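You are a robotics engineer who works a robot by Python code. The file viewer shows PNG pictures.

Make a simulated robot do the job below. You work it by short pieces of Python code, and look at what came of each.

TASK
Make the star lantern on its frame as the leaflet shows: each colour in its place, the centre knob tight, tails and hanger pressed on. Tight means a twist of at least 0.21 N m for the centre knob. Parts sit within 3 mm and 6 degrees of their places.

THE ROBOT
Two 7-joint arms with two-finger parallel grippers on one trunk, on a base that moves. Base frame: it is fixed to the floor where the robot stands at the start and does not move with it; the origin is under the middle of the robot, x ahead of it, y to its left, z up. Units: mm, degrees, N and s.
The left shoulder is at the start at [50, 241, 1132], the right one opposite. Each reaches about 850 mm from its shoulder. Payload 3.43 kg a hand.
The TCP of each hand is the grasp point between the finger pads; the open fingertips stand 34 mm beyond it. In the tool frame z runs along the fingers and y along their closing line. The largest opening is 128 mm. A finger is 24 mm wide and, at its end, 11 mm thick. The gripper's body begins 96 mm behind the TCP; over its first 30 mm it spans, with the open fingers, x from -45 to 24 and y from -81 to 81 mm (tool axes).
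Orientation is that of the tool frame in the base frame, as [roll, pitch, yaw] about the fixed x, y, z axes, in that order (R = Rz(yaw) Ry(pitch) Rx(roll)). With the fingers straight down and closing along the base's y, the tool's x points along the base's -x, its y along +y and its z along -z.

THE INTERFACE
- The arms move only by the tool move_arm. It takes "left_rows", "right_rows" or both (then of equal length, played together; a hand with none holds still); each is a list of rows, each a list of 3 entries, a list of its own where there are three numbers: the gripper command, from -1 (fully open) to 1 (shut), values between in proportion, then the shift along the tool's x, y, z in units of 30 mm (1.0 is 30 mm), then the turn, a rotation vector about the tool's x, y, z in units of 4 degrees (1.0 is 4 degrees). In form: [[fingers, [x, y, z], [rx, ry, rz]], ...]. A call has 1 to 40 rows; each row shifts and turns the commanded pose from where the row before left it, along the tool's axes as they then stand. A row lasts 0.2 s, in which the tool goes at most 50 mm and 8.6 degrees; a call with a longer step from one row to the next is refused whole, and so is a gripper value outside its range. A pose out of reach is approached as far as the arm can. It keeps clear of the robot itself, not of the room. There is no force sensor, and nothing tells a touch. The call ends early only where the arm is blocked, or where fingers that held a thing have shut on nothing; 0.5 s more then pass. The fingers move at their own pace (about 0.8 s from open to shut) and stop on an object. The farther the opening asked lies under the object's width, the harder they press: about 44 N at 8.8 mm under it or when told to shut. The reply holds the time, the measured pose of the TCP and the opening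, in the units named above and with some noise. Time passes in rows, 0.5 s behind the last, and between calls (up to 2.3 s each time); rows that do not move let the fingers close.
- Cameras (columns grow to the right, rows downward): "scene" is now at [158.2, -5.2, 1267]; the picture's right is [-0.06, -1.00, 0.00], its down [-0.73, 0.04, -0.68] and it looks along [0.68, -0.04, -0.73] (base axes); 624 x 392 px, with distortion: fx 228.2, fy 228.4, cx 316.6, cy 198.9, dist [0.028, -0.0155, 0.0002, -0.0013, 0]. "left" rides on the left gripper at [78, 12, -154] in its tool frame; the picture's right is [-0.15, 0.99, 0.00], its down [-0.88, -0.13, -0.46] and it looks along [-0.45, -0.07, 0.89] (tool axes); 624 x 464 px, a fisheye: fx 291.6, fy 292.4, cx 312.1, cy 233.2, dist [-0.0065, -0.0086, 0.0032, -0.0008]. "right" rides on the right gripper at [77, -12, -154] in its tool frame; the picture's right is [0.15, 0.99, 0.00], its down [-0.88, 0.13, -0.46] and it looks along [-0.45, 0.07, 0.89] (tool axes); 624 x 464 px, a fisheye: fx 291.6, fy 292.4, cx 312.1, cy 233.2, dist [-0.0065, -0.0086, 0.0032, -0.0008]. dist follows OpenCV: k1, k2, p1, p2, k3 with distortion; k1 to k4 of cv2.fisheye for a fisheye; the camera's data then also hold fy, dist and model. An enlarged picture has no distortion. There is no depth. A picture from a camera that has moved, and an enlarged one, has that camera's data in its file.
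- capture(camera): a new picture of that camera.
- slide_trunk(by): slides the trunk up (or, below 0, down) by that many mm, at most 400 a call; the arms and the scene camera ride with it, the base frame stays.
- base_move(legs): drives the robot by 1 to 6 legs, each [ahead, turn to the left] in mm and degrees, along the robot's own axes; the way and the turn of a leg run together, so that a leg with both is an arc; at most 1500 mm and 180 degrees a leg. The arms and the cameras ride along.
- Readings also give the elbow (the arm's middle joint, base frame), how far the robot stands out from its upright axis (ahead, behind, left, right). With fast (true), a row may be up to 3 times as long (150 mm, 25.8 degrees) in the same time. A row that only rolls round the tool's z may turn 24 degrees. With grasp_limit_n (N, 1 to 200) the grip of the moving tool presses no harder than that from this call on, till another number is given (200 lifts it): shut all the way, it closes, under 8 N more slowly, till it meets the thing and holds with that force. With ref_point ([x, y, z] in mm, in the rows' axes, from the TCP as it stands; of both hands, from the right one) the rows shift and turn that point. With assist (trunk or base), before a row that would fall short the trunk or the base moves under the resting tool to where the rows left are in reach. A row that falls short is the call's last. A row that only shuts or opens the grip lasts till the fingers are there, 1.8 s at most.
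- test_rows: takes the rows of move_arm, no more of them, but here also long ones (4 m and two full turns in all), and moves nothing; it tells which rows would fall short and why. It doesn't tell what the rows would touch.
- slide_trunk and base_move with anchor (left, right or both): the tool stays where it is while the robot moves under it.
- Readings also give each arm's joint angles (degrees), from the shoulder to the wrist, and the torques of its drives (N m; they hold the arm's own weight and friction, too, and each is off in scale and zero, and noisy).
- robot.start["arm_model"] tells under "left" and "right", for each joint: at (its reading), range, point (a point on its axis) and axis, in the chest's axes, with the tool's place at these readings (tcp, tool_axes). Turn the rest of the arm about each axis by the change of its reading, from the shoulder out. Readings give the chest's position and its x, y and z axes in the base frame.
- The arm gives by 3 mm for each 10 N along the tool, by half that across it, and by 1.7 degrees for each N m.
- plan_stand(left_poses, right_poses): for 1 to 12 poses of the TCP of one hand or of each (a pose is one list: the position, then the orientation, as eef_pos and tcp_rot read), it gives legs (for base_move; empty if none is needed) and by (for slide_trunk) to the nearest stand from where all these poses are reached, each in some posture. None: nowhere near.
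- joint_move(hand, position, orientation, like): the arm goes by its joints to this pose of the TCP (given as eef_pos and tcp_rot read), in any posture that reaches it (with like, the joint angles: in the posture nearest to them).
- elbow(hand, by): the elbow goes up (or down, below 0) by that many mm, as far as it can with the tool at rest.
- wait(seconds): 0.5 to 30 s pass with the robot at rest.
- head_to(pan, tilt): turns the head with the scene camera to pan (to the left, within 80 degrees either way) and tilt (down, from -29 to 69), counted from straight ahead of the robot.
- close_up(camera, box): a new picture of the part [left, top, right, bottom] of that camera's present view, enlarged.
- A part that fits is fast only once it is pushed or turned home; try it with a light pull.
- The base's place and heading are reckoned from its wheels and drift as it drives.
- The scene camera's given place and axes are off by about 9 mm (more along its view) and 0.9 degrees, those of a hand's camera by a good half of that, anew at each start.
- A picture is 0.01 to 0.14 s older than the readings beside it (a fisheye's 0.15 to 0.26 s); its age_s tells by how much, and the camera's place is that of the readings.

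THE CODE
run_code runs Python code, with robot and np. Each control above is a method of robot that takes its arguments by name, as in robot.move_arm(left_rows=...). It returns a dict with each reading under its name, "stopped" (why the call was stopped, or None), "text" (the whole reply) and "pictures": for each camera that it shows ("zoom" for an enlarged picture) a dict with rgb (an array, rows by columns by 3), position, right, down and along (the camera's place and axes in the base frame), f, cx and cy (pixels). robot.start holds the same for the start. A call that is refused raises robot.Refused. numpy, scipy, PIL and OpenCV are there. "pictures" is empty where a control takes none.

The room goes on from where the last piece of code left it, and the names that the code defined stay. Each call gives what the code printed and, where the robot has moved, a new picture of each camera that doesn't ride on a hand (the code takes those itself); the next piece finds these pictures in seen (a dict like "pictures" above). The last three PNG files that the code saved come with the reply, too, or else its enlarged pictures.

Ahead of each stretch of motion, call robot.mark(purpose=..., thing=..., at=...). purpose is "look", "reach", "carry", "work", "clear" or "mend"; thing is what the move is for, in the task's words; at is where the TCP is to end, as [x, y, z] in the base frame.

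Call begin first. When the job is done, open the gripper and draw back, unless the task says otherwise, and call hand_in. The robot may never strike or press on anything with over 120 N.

Request:
begin()

```text
The code runs in /workdir/runs/start0.
time: 0.0
left_eef_pos: [402.9, 177.3, 1026.8]
left_tcp_rot: [-179.9, 0.0, -179.9]
left_finger_gap: 128.0
left_joint angles: [103.6, 44.0, -81.6, 110.2, -74.3, 103.0, -111.1]
left_joint torques: [13.52, -0.91, 4.85, -0.41, -0.06, -0.08, 0.0]
left_elbow: [279.3, 444.8, 1190.1]
right_eef_pos: [407.8, -167.8, 1095.9]
right_tcp_rot: [180.0, -0.1, 179.9]
right_finger_gap: 128.0
right_joint angles: [103.5, 37.4, -69.5, 101.7, -72.1, 115.2, -109.6]
right_joint torques: [11.28, -0.74, 7.45, -1.32, 0.01, 0.08, 0.01]
right_elbow: [302.5, -413.5, 1199.4]
trunk travel left (down, up): [-303.0, 98.0]
robot x, y, heading: [0.0, -0.1, -0.2]
stands out: [452.0, 280.0, 505.0, 483.0]
chest position: [0.7, -0.1, 1131.7]
chest axes: [[1.0, 0.0, 0.0], [0.0, 1.0, 0.0], [0.0, 0.0, 1.0]]
head pan, tilt: [-3.4, 47.1]
at 0 s; pictures: scene
```

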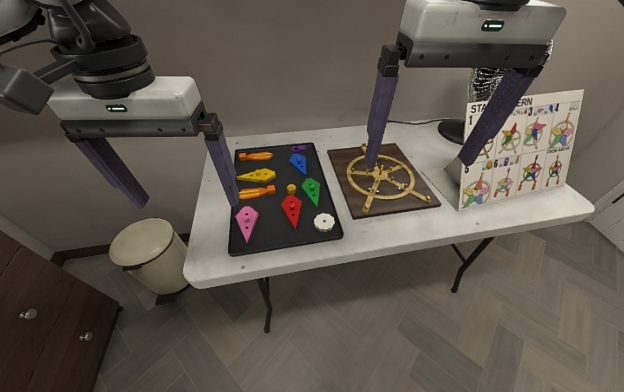

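```python
from PIL import Image
import cv2
def save(p,name):
    Image.fromarray(p['rgb']).save(name)
print(robot.start.keys())
r=robot.close_up(camera='scene',box=[450,85,595,215])
print(r['text']); print({k:(v if k!='rgb' else v.shape) for k,v in r['pictures']['zoom'].items()})
save(r['pictures']['zoom'],'a.png')
r=robot.close_up(camera='scene',box=[220,135,350,260]); z_tray=r['pictures']['zoom']
save(z_tray,'b.png')
r=robot.close_up(camera='scene',box=[320,130,450,225]); z_fr=r['pictures']['zoom']
save(z_fr,'c.png')
```

```text
dict_keys(['stopped', 'text', 'time', 'left_eef_pos', 'left_tcp_rot', 'left_finger_gap', 'left_joint angles', 'left_joint torques', 'left_elbow', 'right_eef_pos', 'right_tcp_rot', 'right_finger_gap', 'right_joint angles', 'right_joint torques', 'right_elbow', 'trunk travel left (down, up)', 'robot x, y, heading', 'stands out', 'chest position', 'chest axes', 'head pan, tilt', 'pictures', 'arm_model'])
2.99 times; it has an f, cx and cy of its own
{'position': array([ 158.2,   -5.2, 1267. ]), 'right': array([-0.059 , -0.9983,  0.    ]), 'down': array([-0.7314,  0.0432, -0.6806]), 'along': array([ 0.6794, -0.0401, -0.7326]), 'f': 681.5, 'cx': -302.9, 'cy': 340.6, 'age_s': 0.018, 'rgb': (388, 624, 3)}
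at 0 s; pictures: a.png, b.png, c.png
```

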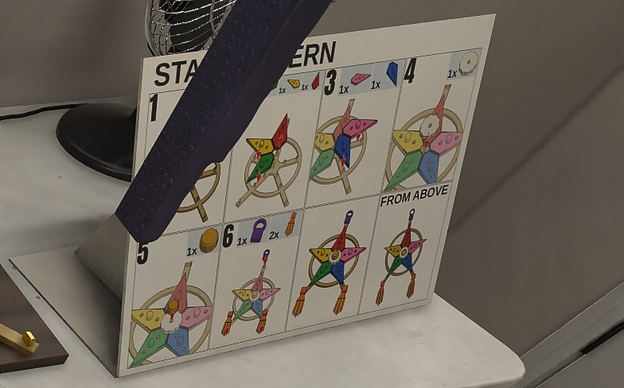

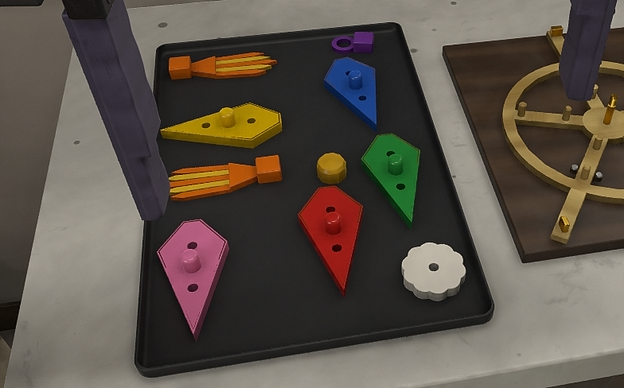

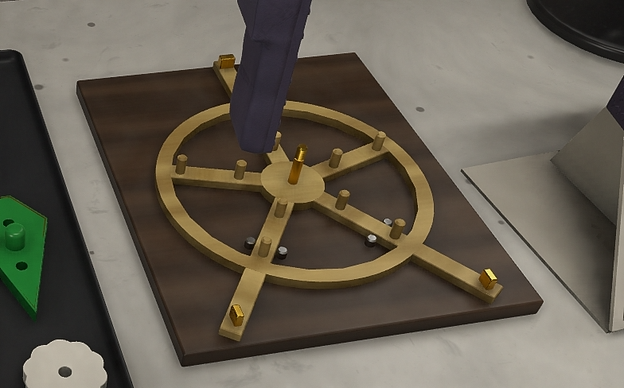

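```python
r=robot.capture(camera='left'); pl=r['pictures']['left']; save(pl,'a.png')
r=robot.capture(camera='right'); pr=r['pictures']['right']; save(pr,'b.png')
print({k:(v if k!='rgb' else v.shape) for k,v in pl.items()})
print({k:(v if k!='rgb' else v.shape) for k,v in pr.items()})
r=robot.close_up(camera='scene',box=[500,140,580,205]); save(r['pictures']['zoom'],'c.png')
print(robot.start['arm_model'])
```

```text
{'position': array([ 326.1,  190.2, 1181.3]), 'right': array([1.442e-01, 9.895e-01, 2.000e-04]), 'down': array([ 0.8801, -0.1283,  0.4572]), 'along': array([ 0.4525, -0.0657, -0.8894]), 'f': 291.6, 'cx': 312.1, 'cy': 233.2, 'fy': 292.4, 'dist': array([-0.0065, -0.0086,  0.0032, -0.0008]), 'model': 'fisheye', 'age_s': 0.164, 'rgb': (464, 624, 3)}
{'position': array([ 330.2, -180.6, 1249.4]), 'right': array([-0.1439,  0.9896,  0.0011]), 'down': array([0.8814, 0.1276, 0.4549]), 'along': array([ 0.4499,  0.0664, -0.8906]), 'f': 291.6, 'cx': 312.1, 'cy': 233.2, 'fy': 292.4, 'dist': array([-0.0065, -0.0086,  0.0032, -0.0008]), 'model': 'fisheye', 'age_s': 0.197, 'rgb': (464, 624, 3)}
{'left': {'at': [103.57, 43.99, -81.6, 110.25, -74.34, 103.05, -111.14], 'range': [[-66.0, 170.0], [-23.0, 147.0], [-147.0, 147.0], [2.0, 144.0], [-164.0, 164.0], [-115.0, 115.0], [-172.0, 172.0]], 'point': [[50.0, 176.8, 0.0], [50.0, 241.2, 0.0], [115.0, 305.7, 15.7], [279.5, 442.2, 58.4], [330.8, 363.2, 85.4], [402.7, 177.9, 131.5], [402.7, 177.9, 76.5]], 'axis': [[0.0, -1.0, 0.0], [-0.2346, 0.0, 0.9721], [-0.6994, -0.6946, -0.1688], [0.3308, -0.1052, -0.9378], [-0.3525, 0.9081, -0.2261], [0.9322, 0.3619, 0.0003], [-0.0005, 0.0003, 1.0]], 'slides': [False, False, False, False, False, False, False], 'tcp': [402.8, 177.8, -104.5], 'tool_axes': [[-1.0, -0.0013, -0.0005], [-0.0013, 1.0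, -0.0003], [0.0005, -0.0003, -1.0]]}, 'right': {'at': [103.52, 37.38, -69.52, 101.67, -72.08, 115.16, -109.6], 'range': [[-66.0, 170.0], [-23.0, 147.0], [-147.0, 147.0], [2.0, 144.0], [-164.0, 164.0], [-115.0, 115.0], [-172.0, 172.0]], 'point': [[50.0, -176.7, 0.0], [50.0, -241.1, 0.0], [121.9, -297.6, 17.3], [298.9, -414.5, 67.0], [345.3, -341.6, 113.5], [407.5, -167.8, 200.3], [407.5, -167.7, 145.3]], 'axis': [[0.0, -1.0, 0.0], [0.2338, 0.0, -0.9723], [0.7726, -0.6071, 0.1858], [-0.4255, -0.278, 0.8612], [0.3051, 0.8519, 0.4257], [-0.9416, 0.3368, 0.0008], [-0.0005, 0.0008, -1.0]], 'slides': [False, False, False, False, False, False, False], 'tcp': [407.4, -167.6, -35.7], 'tool_axes': [[-1.0, 0.0015, 0.0005], [0.0015, 1.0, 0.0008], [-0.0005, 0.0008, -1.0]]}}
at 0 s; pictures: a.png, b.png, c.png
```

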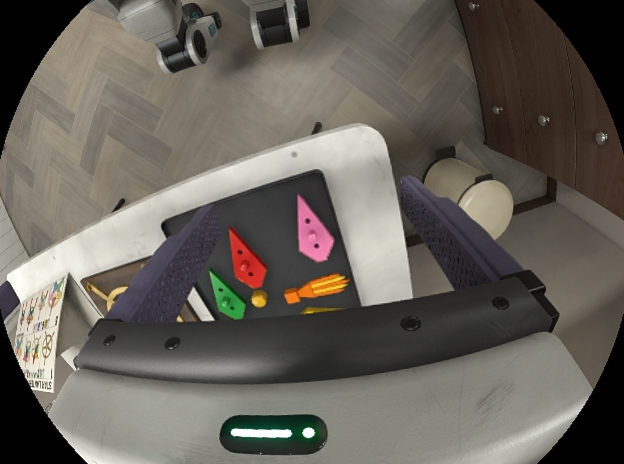

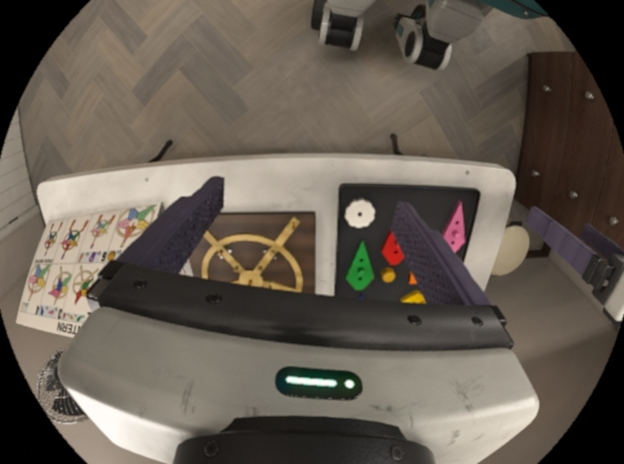

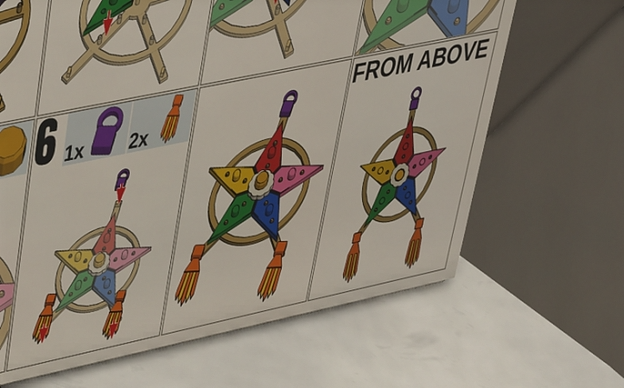

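```python
r=robot.close_up(camera='left',box=[0,270,100,400]); p=r['pictures']['zoom']; Image.fromarray(p['rgb']).rotate(180).resize((1248,928),Image.LANCZOS).save('a.png'); print(r['text'])
r=robot.close_up(camera='scene',box=[495,100,565,160]); p=r['pictures']['zoom']; Image.fromarray(p['rgb']).resize((1248,776),Image.LANCZOS).save('b.png'); print(r['text'])
r=robot.close_up(camera='scene',box=[455,155,525,210]); p=r['pictures']['zoom']; Image.fromarray(p['rgb']).resize((1248,776),Image.LANCZOS).save('c.png'); print(r['text'])
```

```text
1.08 times; it has an f, cx and cy of its own
6.50 times; it has an f, cx and cy of its own
7.12 times; it has an f, cx and cy of its own
at 0 s; pictures: a.png, b.png, c.png
```

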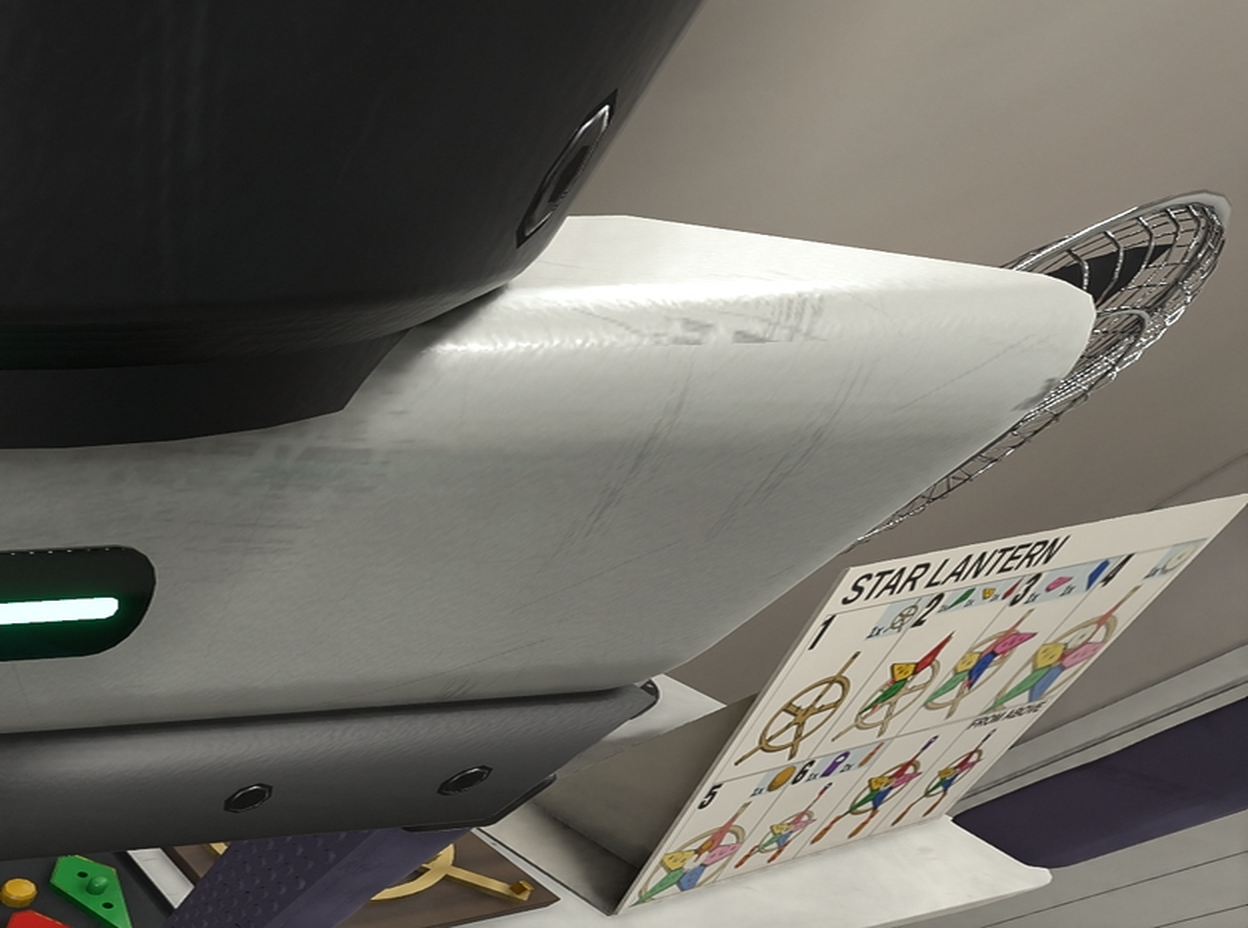

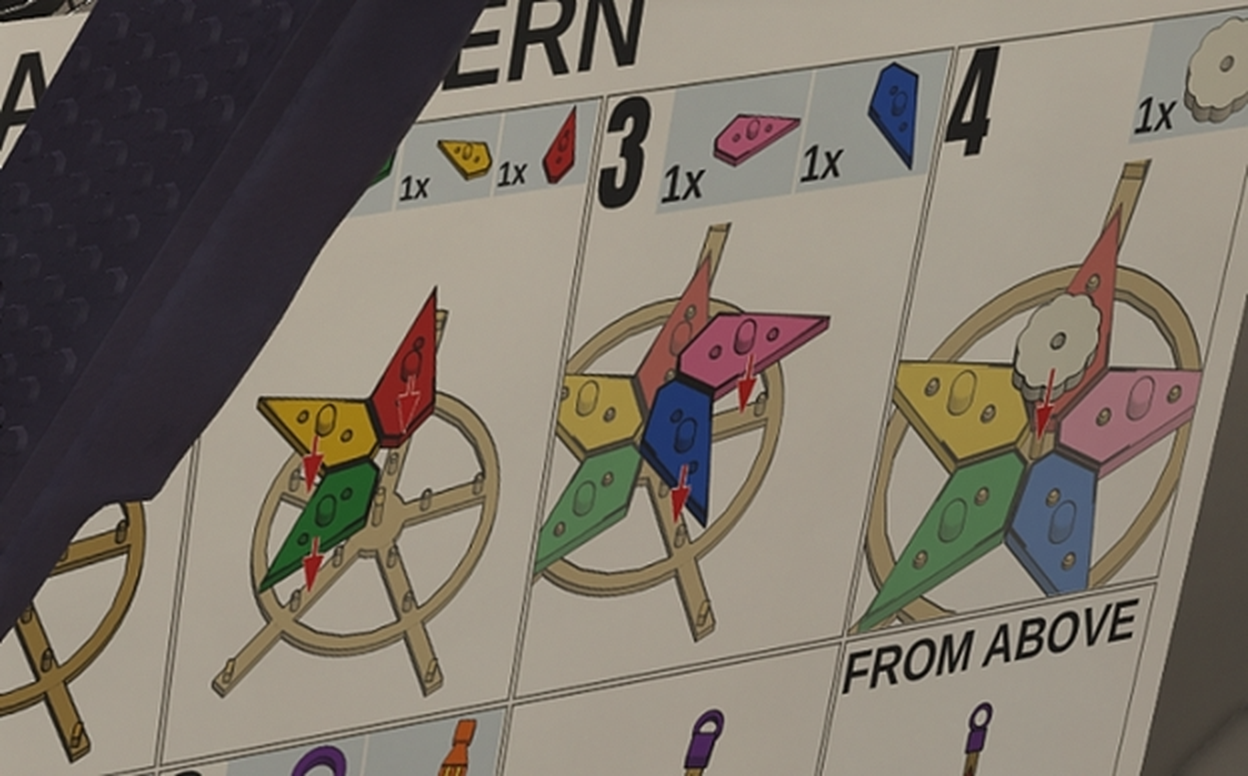

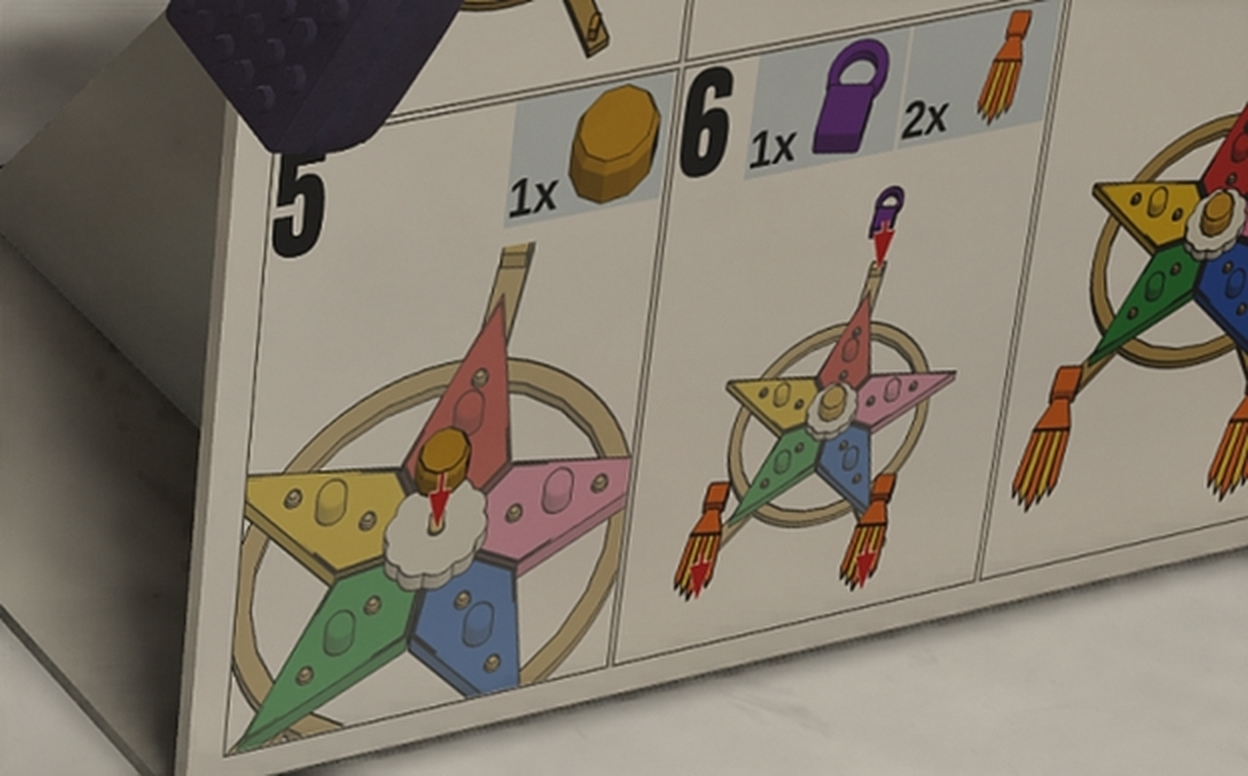

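```python
def ray(p,u,v):
    u=np.atleast_1d(np.asarray(u,float)); v=np.atleast_1d(np.asarray(v,float))
    K=np.array([[p['f'],0,p['cx']],[0,p.get('fy',p['f']),p['cy']],[0,0,1]])
    pts=np.stack([u,v],-1).reshape(-1,1,2)
    if p.get('model')=='fisheye':
        n=cv2.fisheye.undistortPoints(pts,K,np.array(p['dist'],float)).reshape(-1,2)
    elif 'dist' in p and p['dist'] is not None:
        n=cv2.undistortPoints(pts,K,np.array(p['dist'],float)).reshape(-1,2)
    else:
        n=np.stack([(u-p['cx'])/p['f'],(v-p['cy'])/p.get('fy',p['f'])],-1)
    d=n[:,:1]*p['right']+n[:,1:]*p['down']+p['along']
    d/=np.linalg.norm(d,axis=1,keepdims=True)
    return d.squeeze()
def onz(p,u,v,z):
    d=ray(p,u,v); t=(z-p['position'][2])/d[...,2]
    return p['position']+np.asarray(t)[...,None]*d
def proj(p,X):
    X=np.atleast_2d(np.asarray(X,float))-p['position']
    c=np.stack([X@p['right'],X@p['down'],X@p['along']],-1)
    K=np.array([[p['f'],0,p['cx']],[0,p.get('fy',p['f']),p['cy']],[0,0,1]])
    if p.get('model')=='fisheye':
        o,_=cv2.fisheye.projectPoints(c.reshape(-1,1,3),np.zeros(3),np.zeros(3),K,np.array(p['dist'],float))
    else:
        o,_=cv2.projectPoints(c.reshape(-1,1,3),np.zeros(3),np.zeros(3),K,np.array(p['dist'],float) if p.get('dist') is not None else None)
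    return o.reshape(-1,2).squeeze()
def tri(obs):
    A=np.zeros((3,3));b=np.zeros(3)
    for p,u,v in obs:
        d=ray(p,u,v);M=np.eye(3)-np.outer(d,d);A+=M;b+=M@p['position']
    X=np.linalg.solve(A,b)
    res=[np.linalg.norm(np.cross(X-p['position'],ray(p,u,v))) for p,u,v in obs]
    return X,res
def zoom(cam,box,name=None,scale=2):
    r=robot.close_up(camera=cam,box=[int(round(b)) for b in box]); p=r['pictures']['zoom']
    if name:
        im=Image.fromarray(p['rgb'])
        if scale!=1: im=im.resize((im.width*scale,im.height*scale),Image.LANCZOS)
        im.save(name)
    return p
np.set_printoptions(precision=2,suppress=True,linewidth=160)
s0=robot.start['pictures']['scene']
zf1=zoom('scene',[335,150,439,215],'a.png')
zt1=zoom('scene',[228,140,332,205],'b.png')
zt2=zoom('scene',[232,180,336,245],'c.png')
for p in (zf1,zt1,zt2): print(p['f'],p['cx'],p['cy'])
```

```text
1367.5 -108.3 292.1
1365.6 529.6 351.6
1365.6 505.6 113.0
at 0 s; pictures: a.png, b.png, c.png
```

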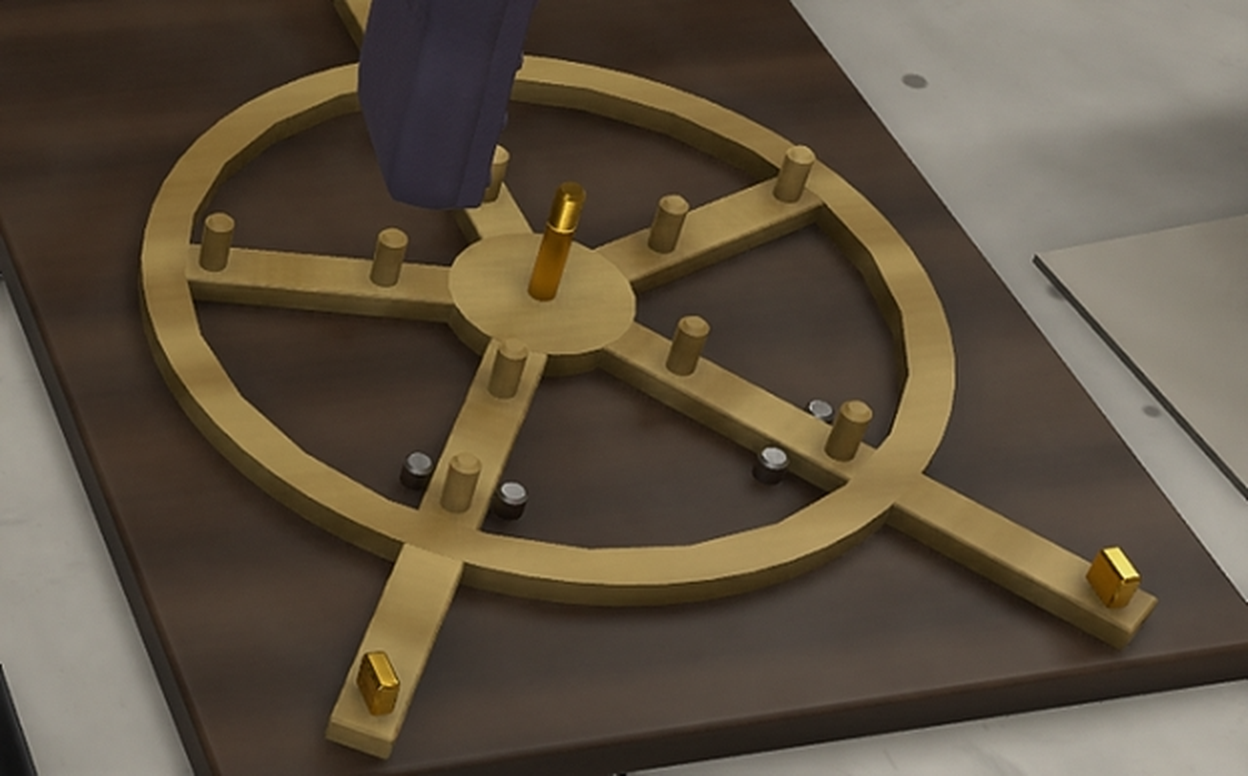

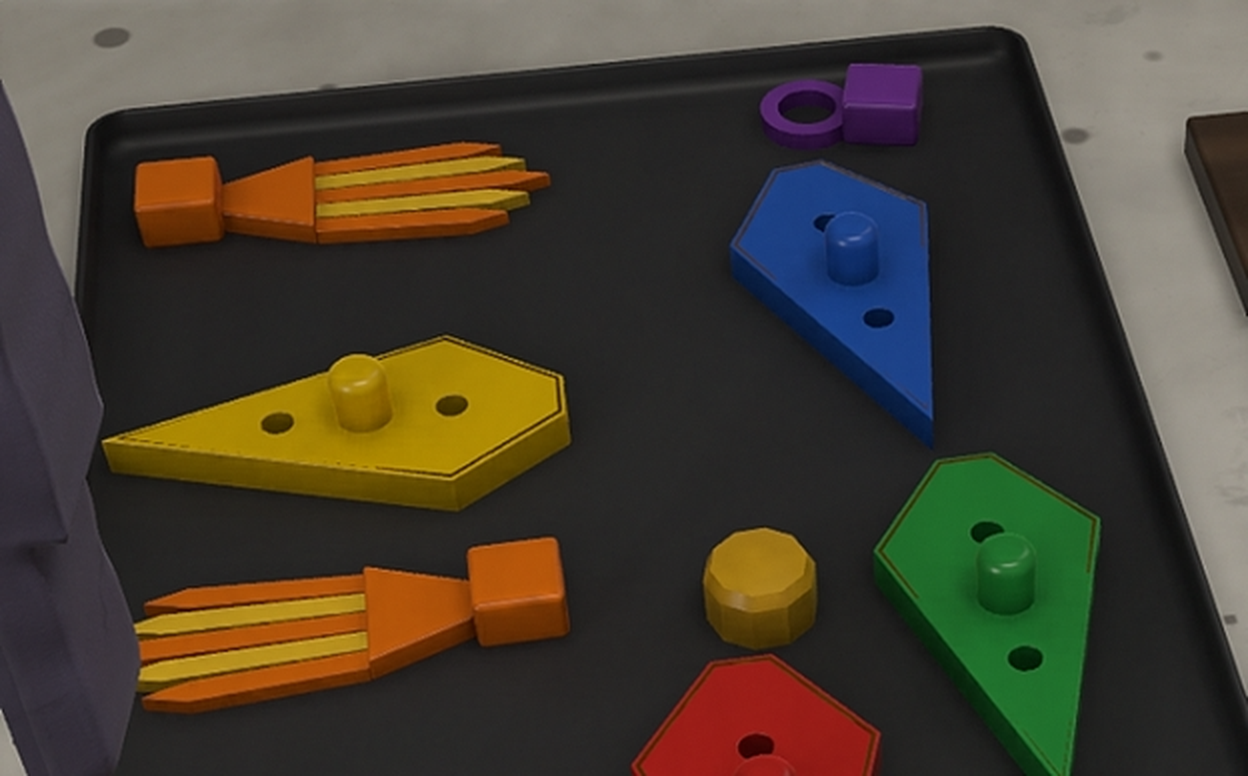

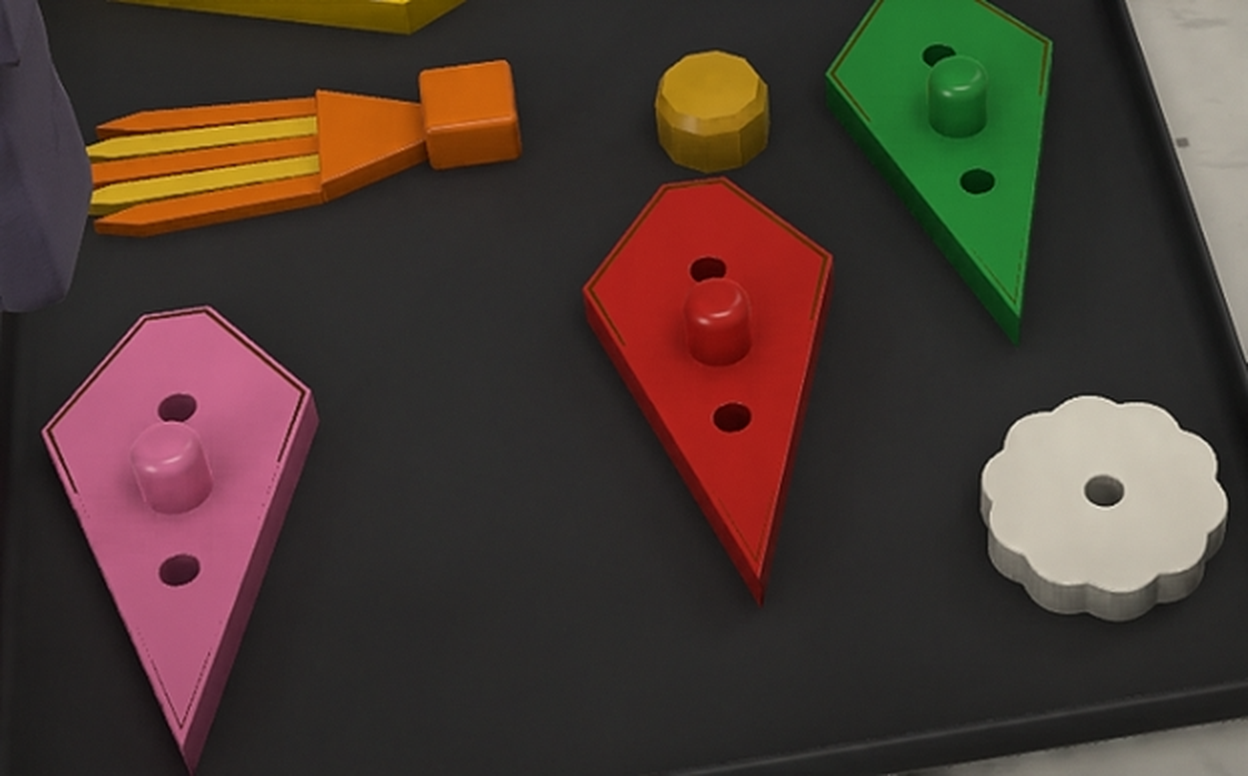

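```python
zl1=zoom('left',[200,190,360,320],'a.png')
zr1=zoom('right',[330,190,440,300],'b.png')
zr2=zoom('right',[195,205,315,295],'c.png')
for p in (zl1,zr1,zr2): print({k:(v if k!='rgb' else v.shape) for k,v in p.items()})
```

```text
{'position': array([ 326.1,  190.2, 1181.3]), 'right': array([0.14, 0.99, 0.  ]), 'down': array([ 0.88, -0.13,  0.46]), 'along': array([ 0.45, -0.07, -0.89]), 'f': 1058.1, 'cx': 443.0, 'cy': 223.6, 'age_s': 0.164, 'rgb': (624, 624, 3)}
{'position': array([ 330.2, -180.6, 1249.4]), 'right': array([-0.14,  0.99,  0.  ]), 'down': array([0.88, 0.13, 0.45]), 'along': array([ 0.45,  0.07, -0.89]), 'f': 1492.8, 'cx': -91.7, 'cy': 244.3, 'age_s': 0.197, 'rgb': (624, 624, 3)}
{'position': array([ 330.2, -180.6, 1249.4]), 'right': array([-0.14,  0.99,  0.  ]), 'down': array([0.88, 0.13, 0.45]), 'along': array([ 0.45,  0.07, -0.89]), 'f': 1410.1, 'cx': 609.8, 'cy': 223.7, 'age_s': 0.197, 'rgb': (624, 624, 3)}
at 0 s; pictures: a.png, b.png, c.png
```

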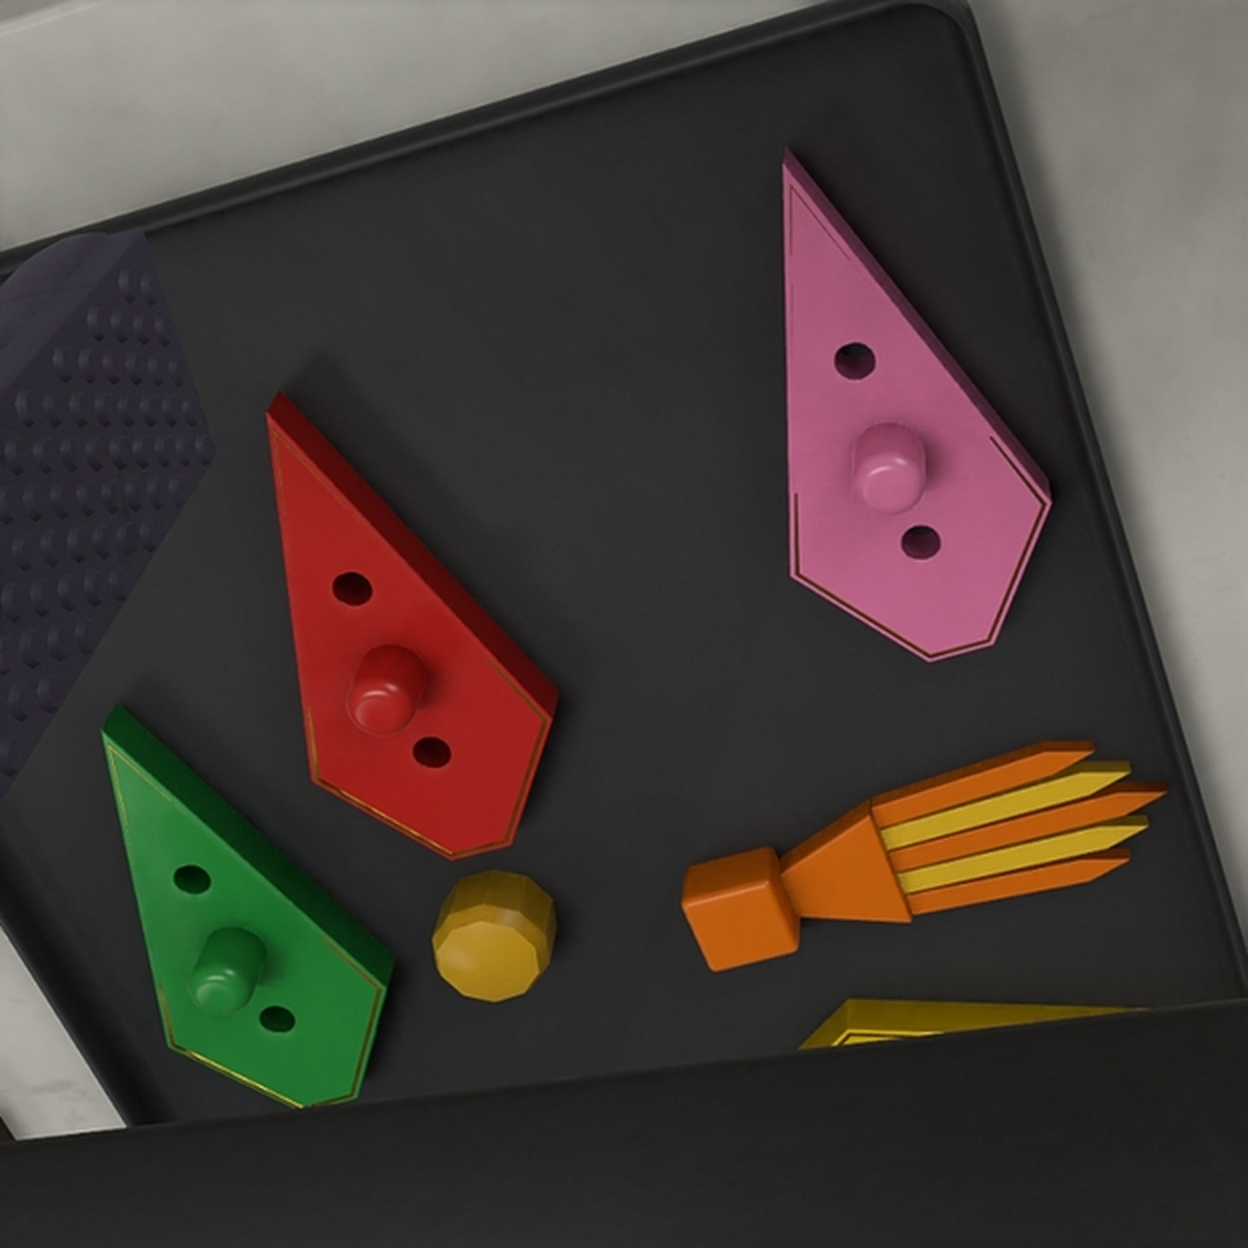

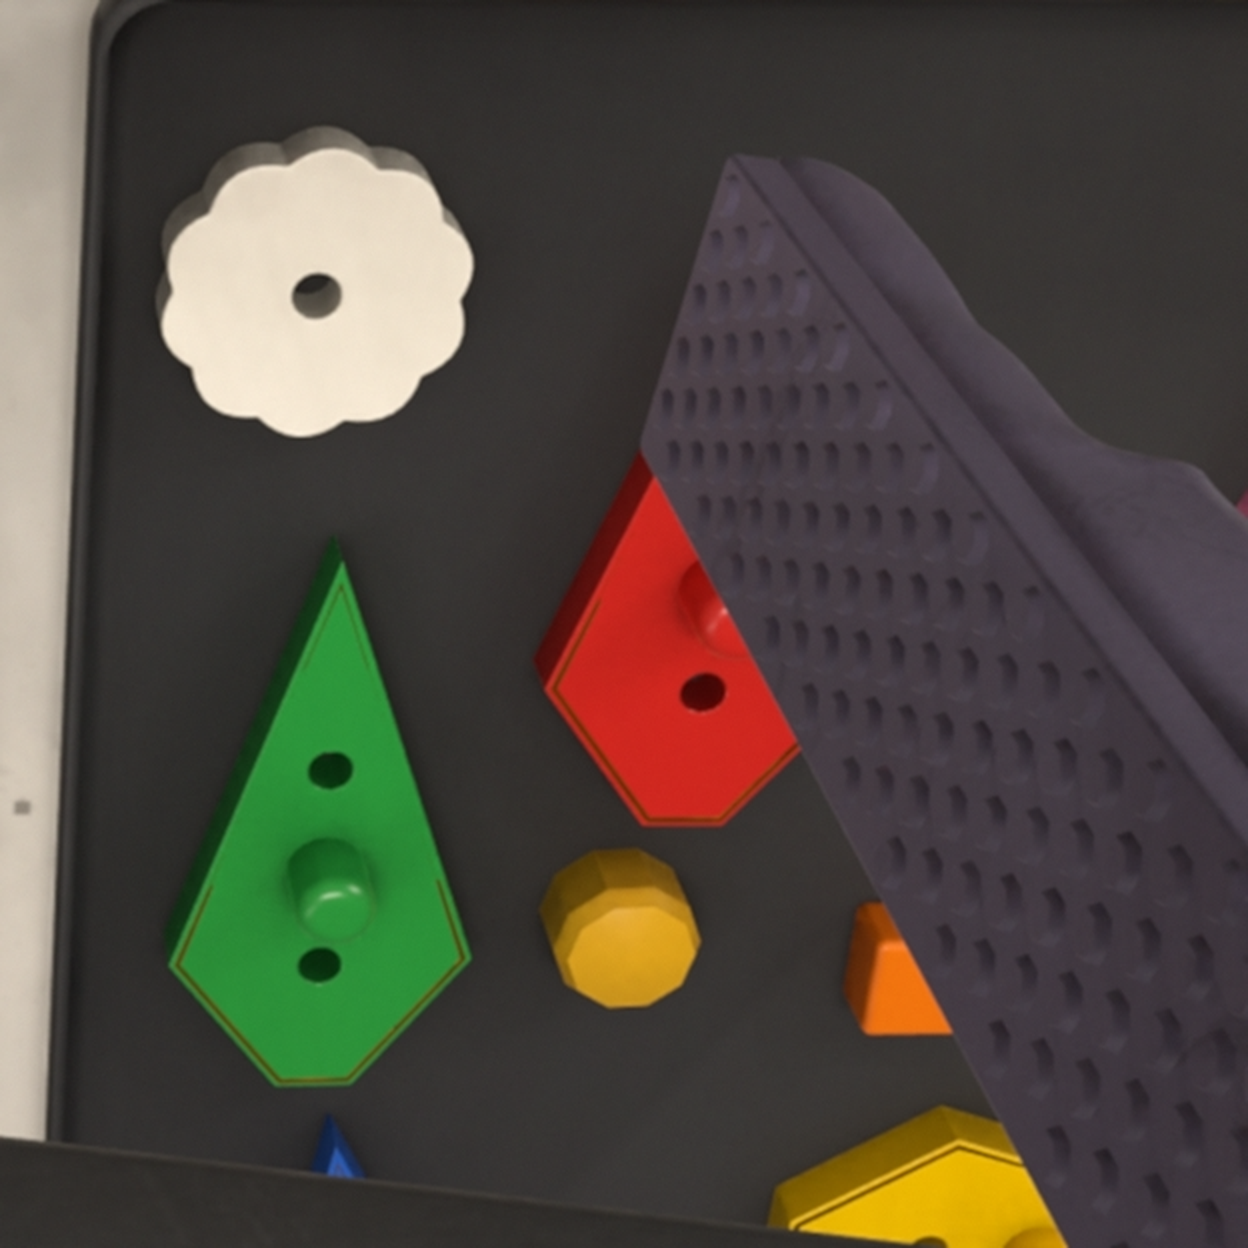

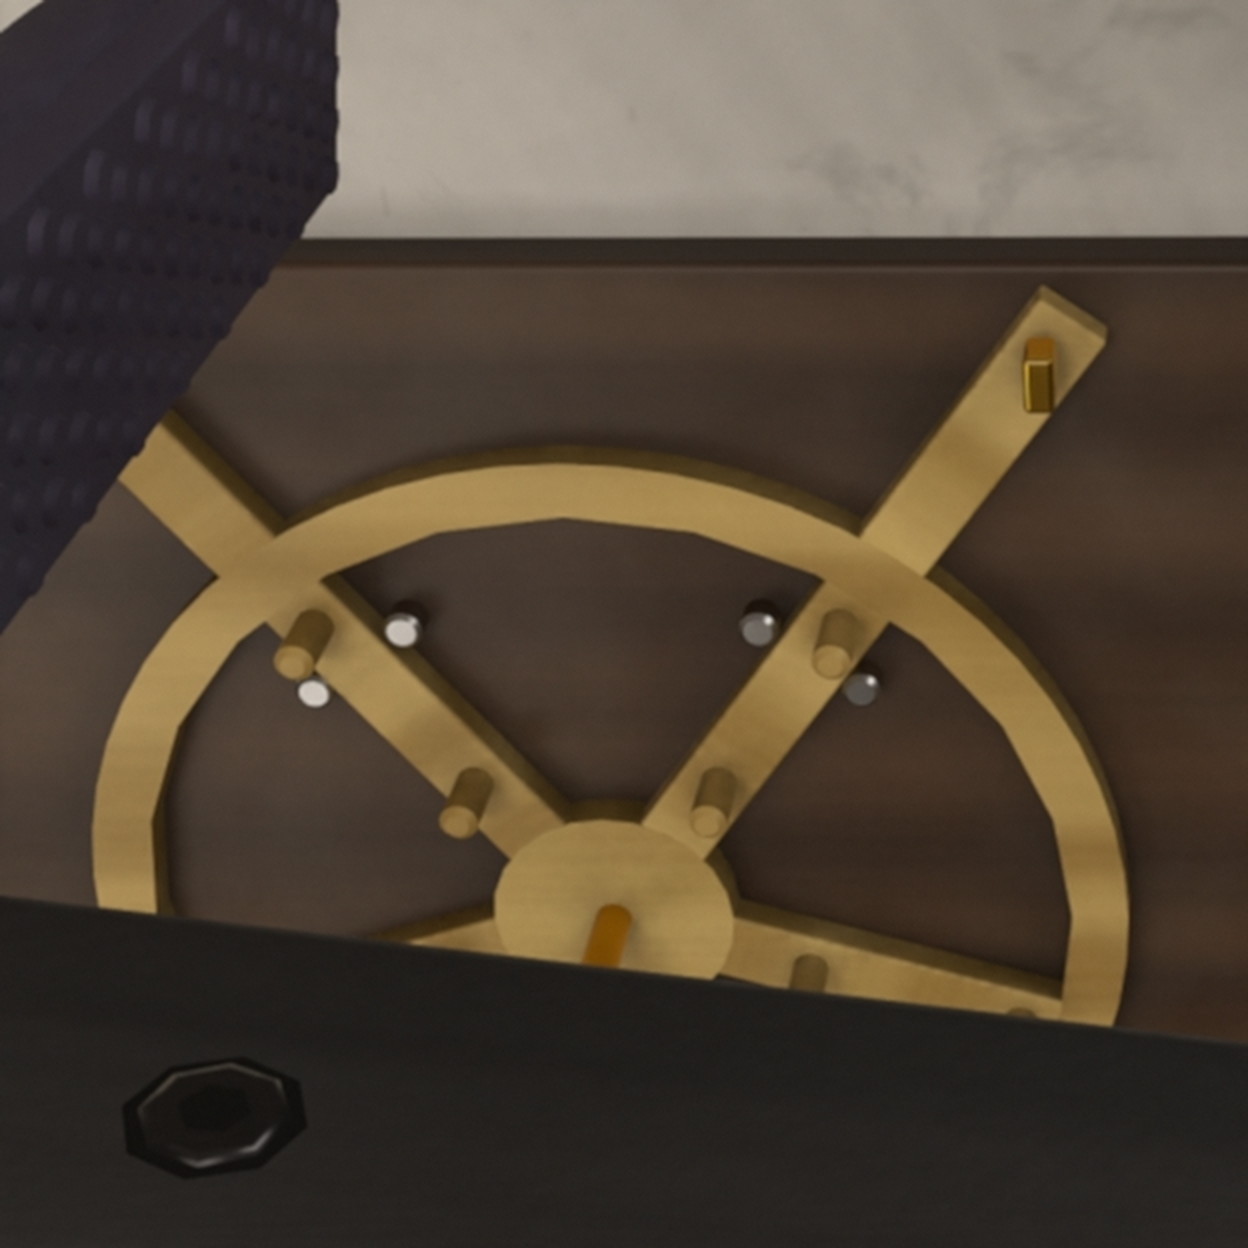

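```python
def h(u,v): return ((u+.5)/2-.5,(v+.5)/2-.5)
P={
'g_out':[(zt1,1025,658),(zt2,977,181),(zl1,192,879),(zr1,330,771)],
'g_in':[(zt1,987,533),(zl1,277,1019),(zr1,319,966)],
'r_in':[(zt2,708,269),(zl1,432,752),(zr1,702,693)],
'r_out':[(zt2,732,417),(zl1,352,589)],
'p_in':[(zt2,177,408),(zl1,921,543)],
'p_out':[(zt2,179,570),(zl1,855,361)],
'ros':[(zt2,1104,490),(zr1,317,296)],
'knob':[(zt2,712,86),(zl1,492,948),(zr1,626,957)],
'gtip':[(zt2,1019,316),(zl1,102,730),(zr1,343,562)],
'gtipb':[(zt2,1016,345),(zl1,121,703),(zr1,335,535)],
'postb':[(zf1,543,290),(zr2,613,920)],
'pegLo':[(zf1,464,463),(zr2,831,660)],
'pegLi':[(zf1,511,348),(zr2,708,821)],
'pegRo':[(zf1,856,410),(zr2,292,664)],
'pegRi':[(zf1,693,325),(zr2,457,822)],
'tabL':[(zf1,379,668),(zr2,1039,385)],
'pin1':[(zf1,418,463),(zr2,861,689)],
'pin2':[(zf1,513,492),(zr2,758,629)],
'pin3':[(zf1,772,457),(zr2,402,631)],
'pin4':[(zf1,821,409),(zr2,313,693)],
}
for k,o in P.items():
    X,res=tri([(p,*h(u,v)) for p,u,v in o]); print(k,X,np.round(res,1))
```

```text
g_out [632.8  -28.45 764.66] [ 6.7  6.7  0.8 13.1]
g_in [680.22 -21.76 760.51] [ 9.2  1.8 10.9]
r_in [606.18  37.76 760.23] [10.3  0.8 10.8]
r_out [551.43  36.61 779.22] [3. 3.]
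p_in [556.75 162.69 783.5 ] [4.2 4.2]
p_out [510.56 155.2  785.15] [4. 4.]
ros [532.41 -55.1  763.31] [9.4 9.4]
knob [667.    38.39 762.59] [10.9  1.6 10.5]
gtip [586.88 -38.02 761.54] [ 9.3  0.9 10.2]
gtipb [587.41 -37.44 749.77] [ 9.6  0.8 10.3]
postb [ 702.71 -248.71  775.79] [7.7 7.7]
pegLo [ 626.43 -207.88  787.26] [8.2 8.2]
pegLi [ 666.51 -229.03  788.22] [8.1 8.1]
pegRo [ 639.75 -310.38  788.81] [6.9 6.9]
pegRi [ 672.78 -278.24  788.78] [7.5 7.5]
tabL [ 564.56 -174.71  782.85] [8.4 8.4]
pin1 [ 642.04 -202.41  772.01] [8.3 8.3]
pin2 [ 630.11 -223.84  772.81] [7.9 7.9]
pin3 [ 640.   -293.48  772.56] [7.3 7.3]
pin4 [ 655.86 -310.72  773.84] [6.9 6.9]
at 0 s; pictures: none, as the robot has not moved
```

```python
zfa=zoom('right',[110,165,235,285],'a.png')
zfb=zoom('right',[385,192,505,312],'b.png')
zfc=zoom('right',[150,100,480,400],'c.png')
for p in (zfa,zfb,zfc): print(p['f'],p['cx'],p['cy'],p['position'])
```

```text
1063.8 911.9 350.0 [ 330.2 -180.6 1249.4]
1127.6 -288.6 220.9 [ 330.2 -180.6 1249.4]
422.3 304.6 272.9 [ 330.2 -180.6 1249.4]
at 0 s; pictures: a.png, b.png, c.png
```

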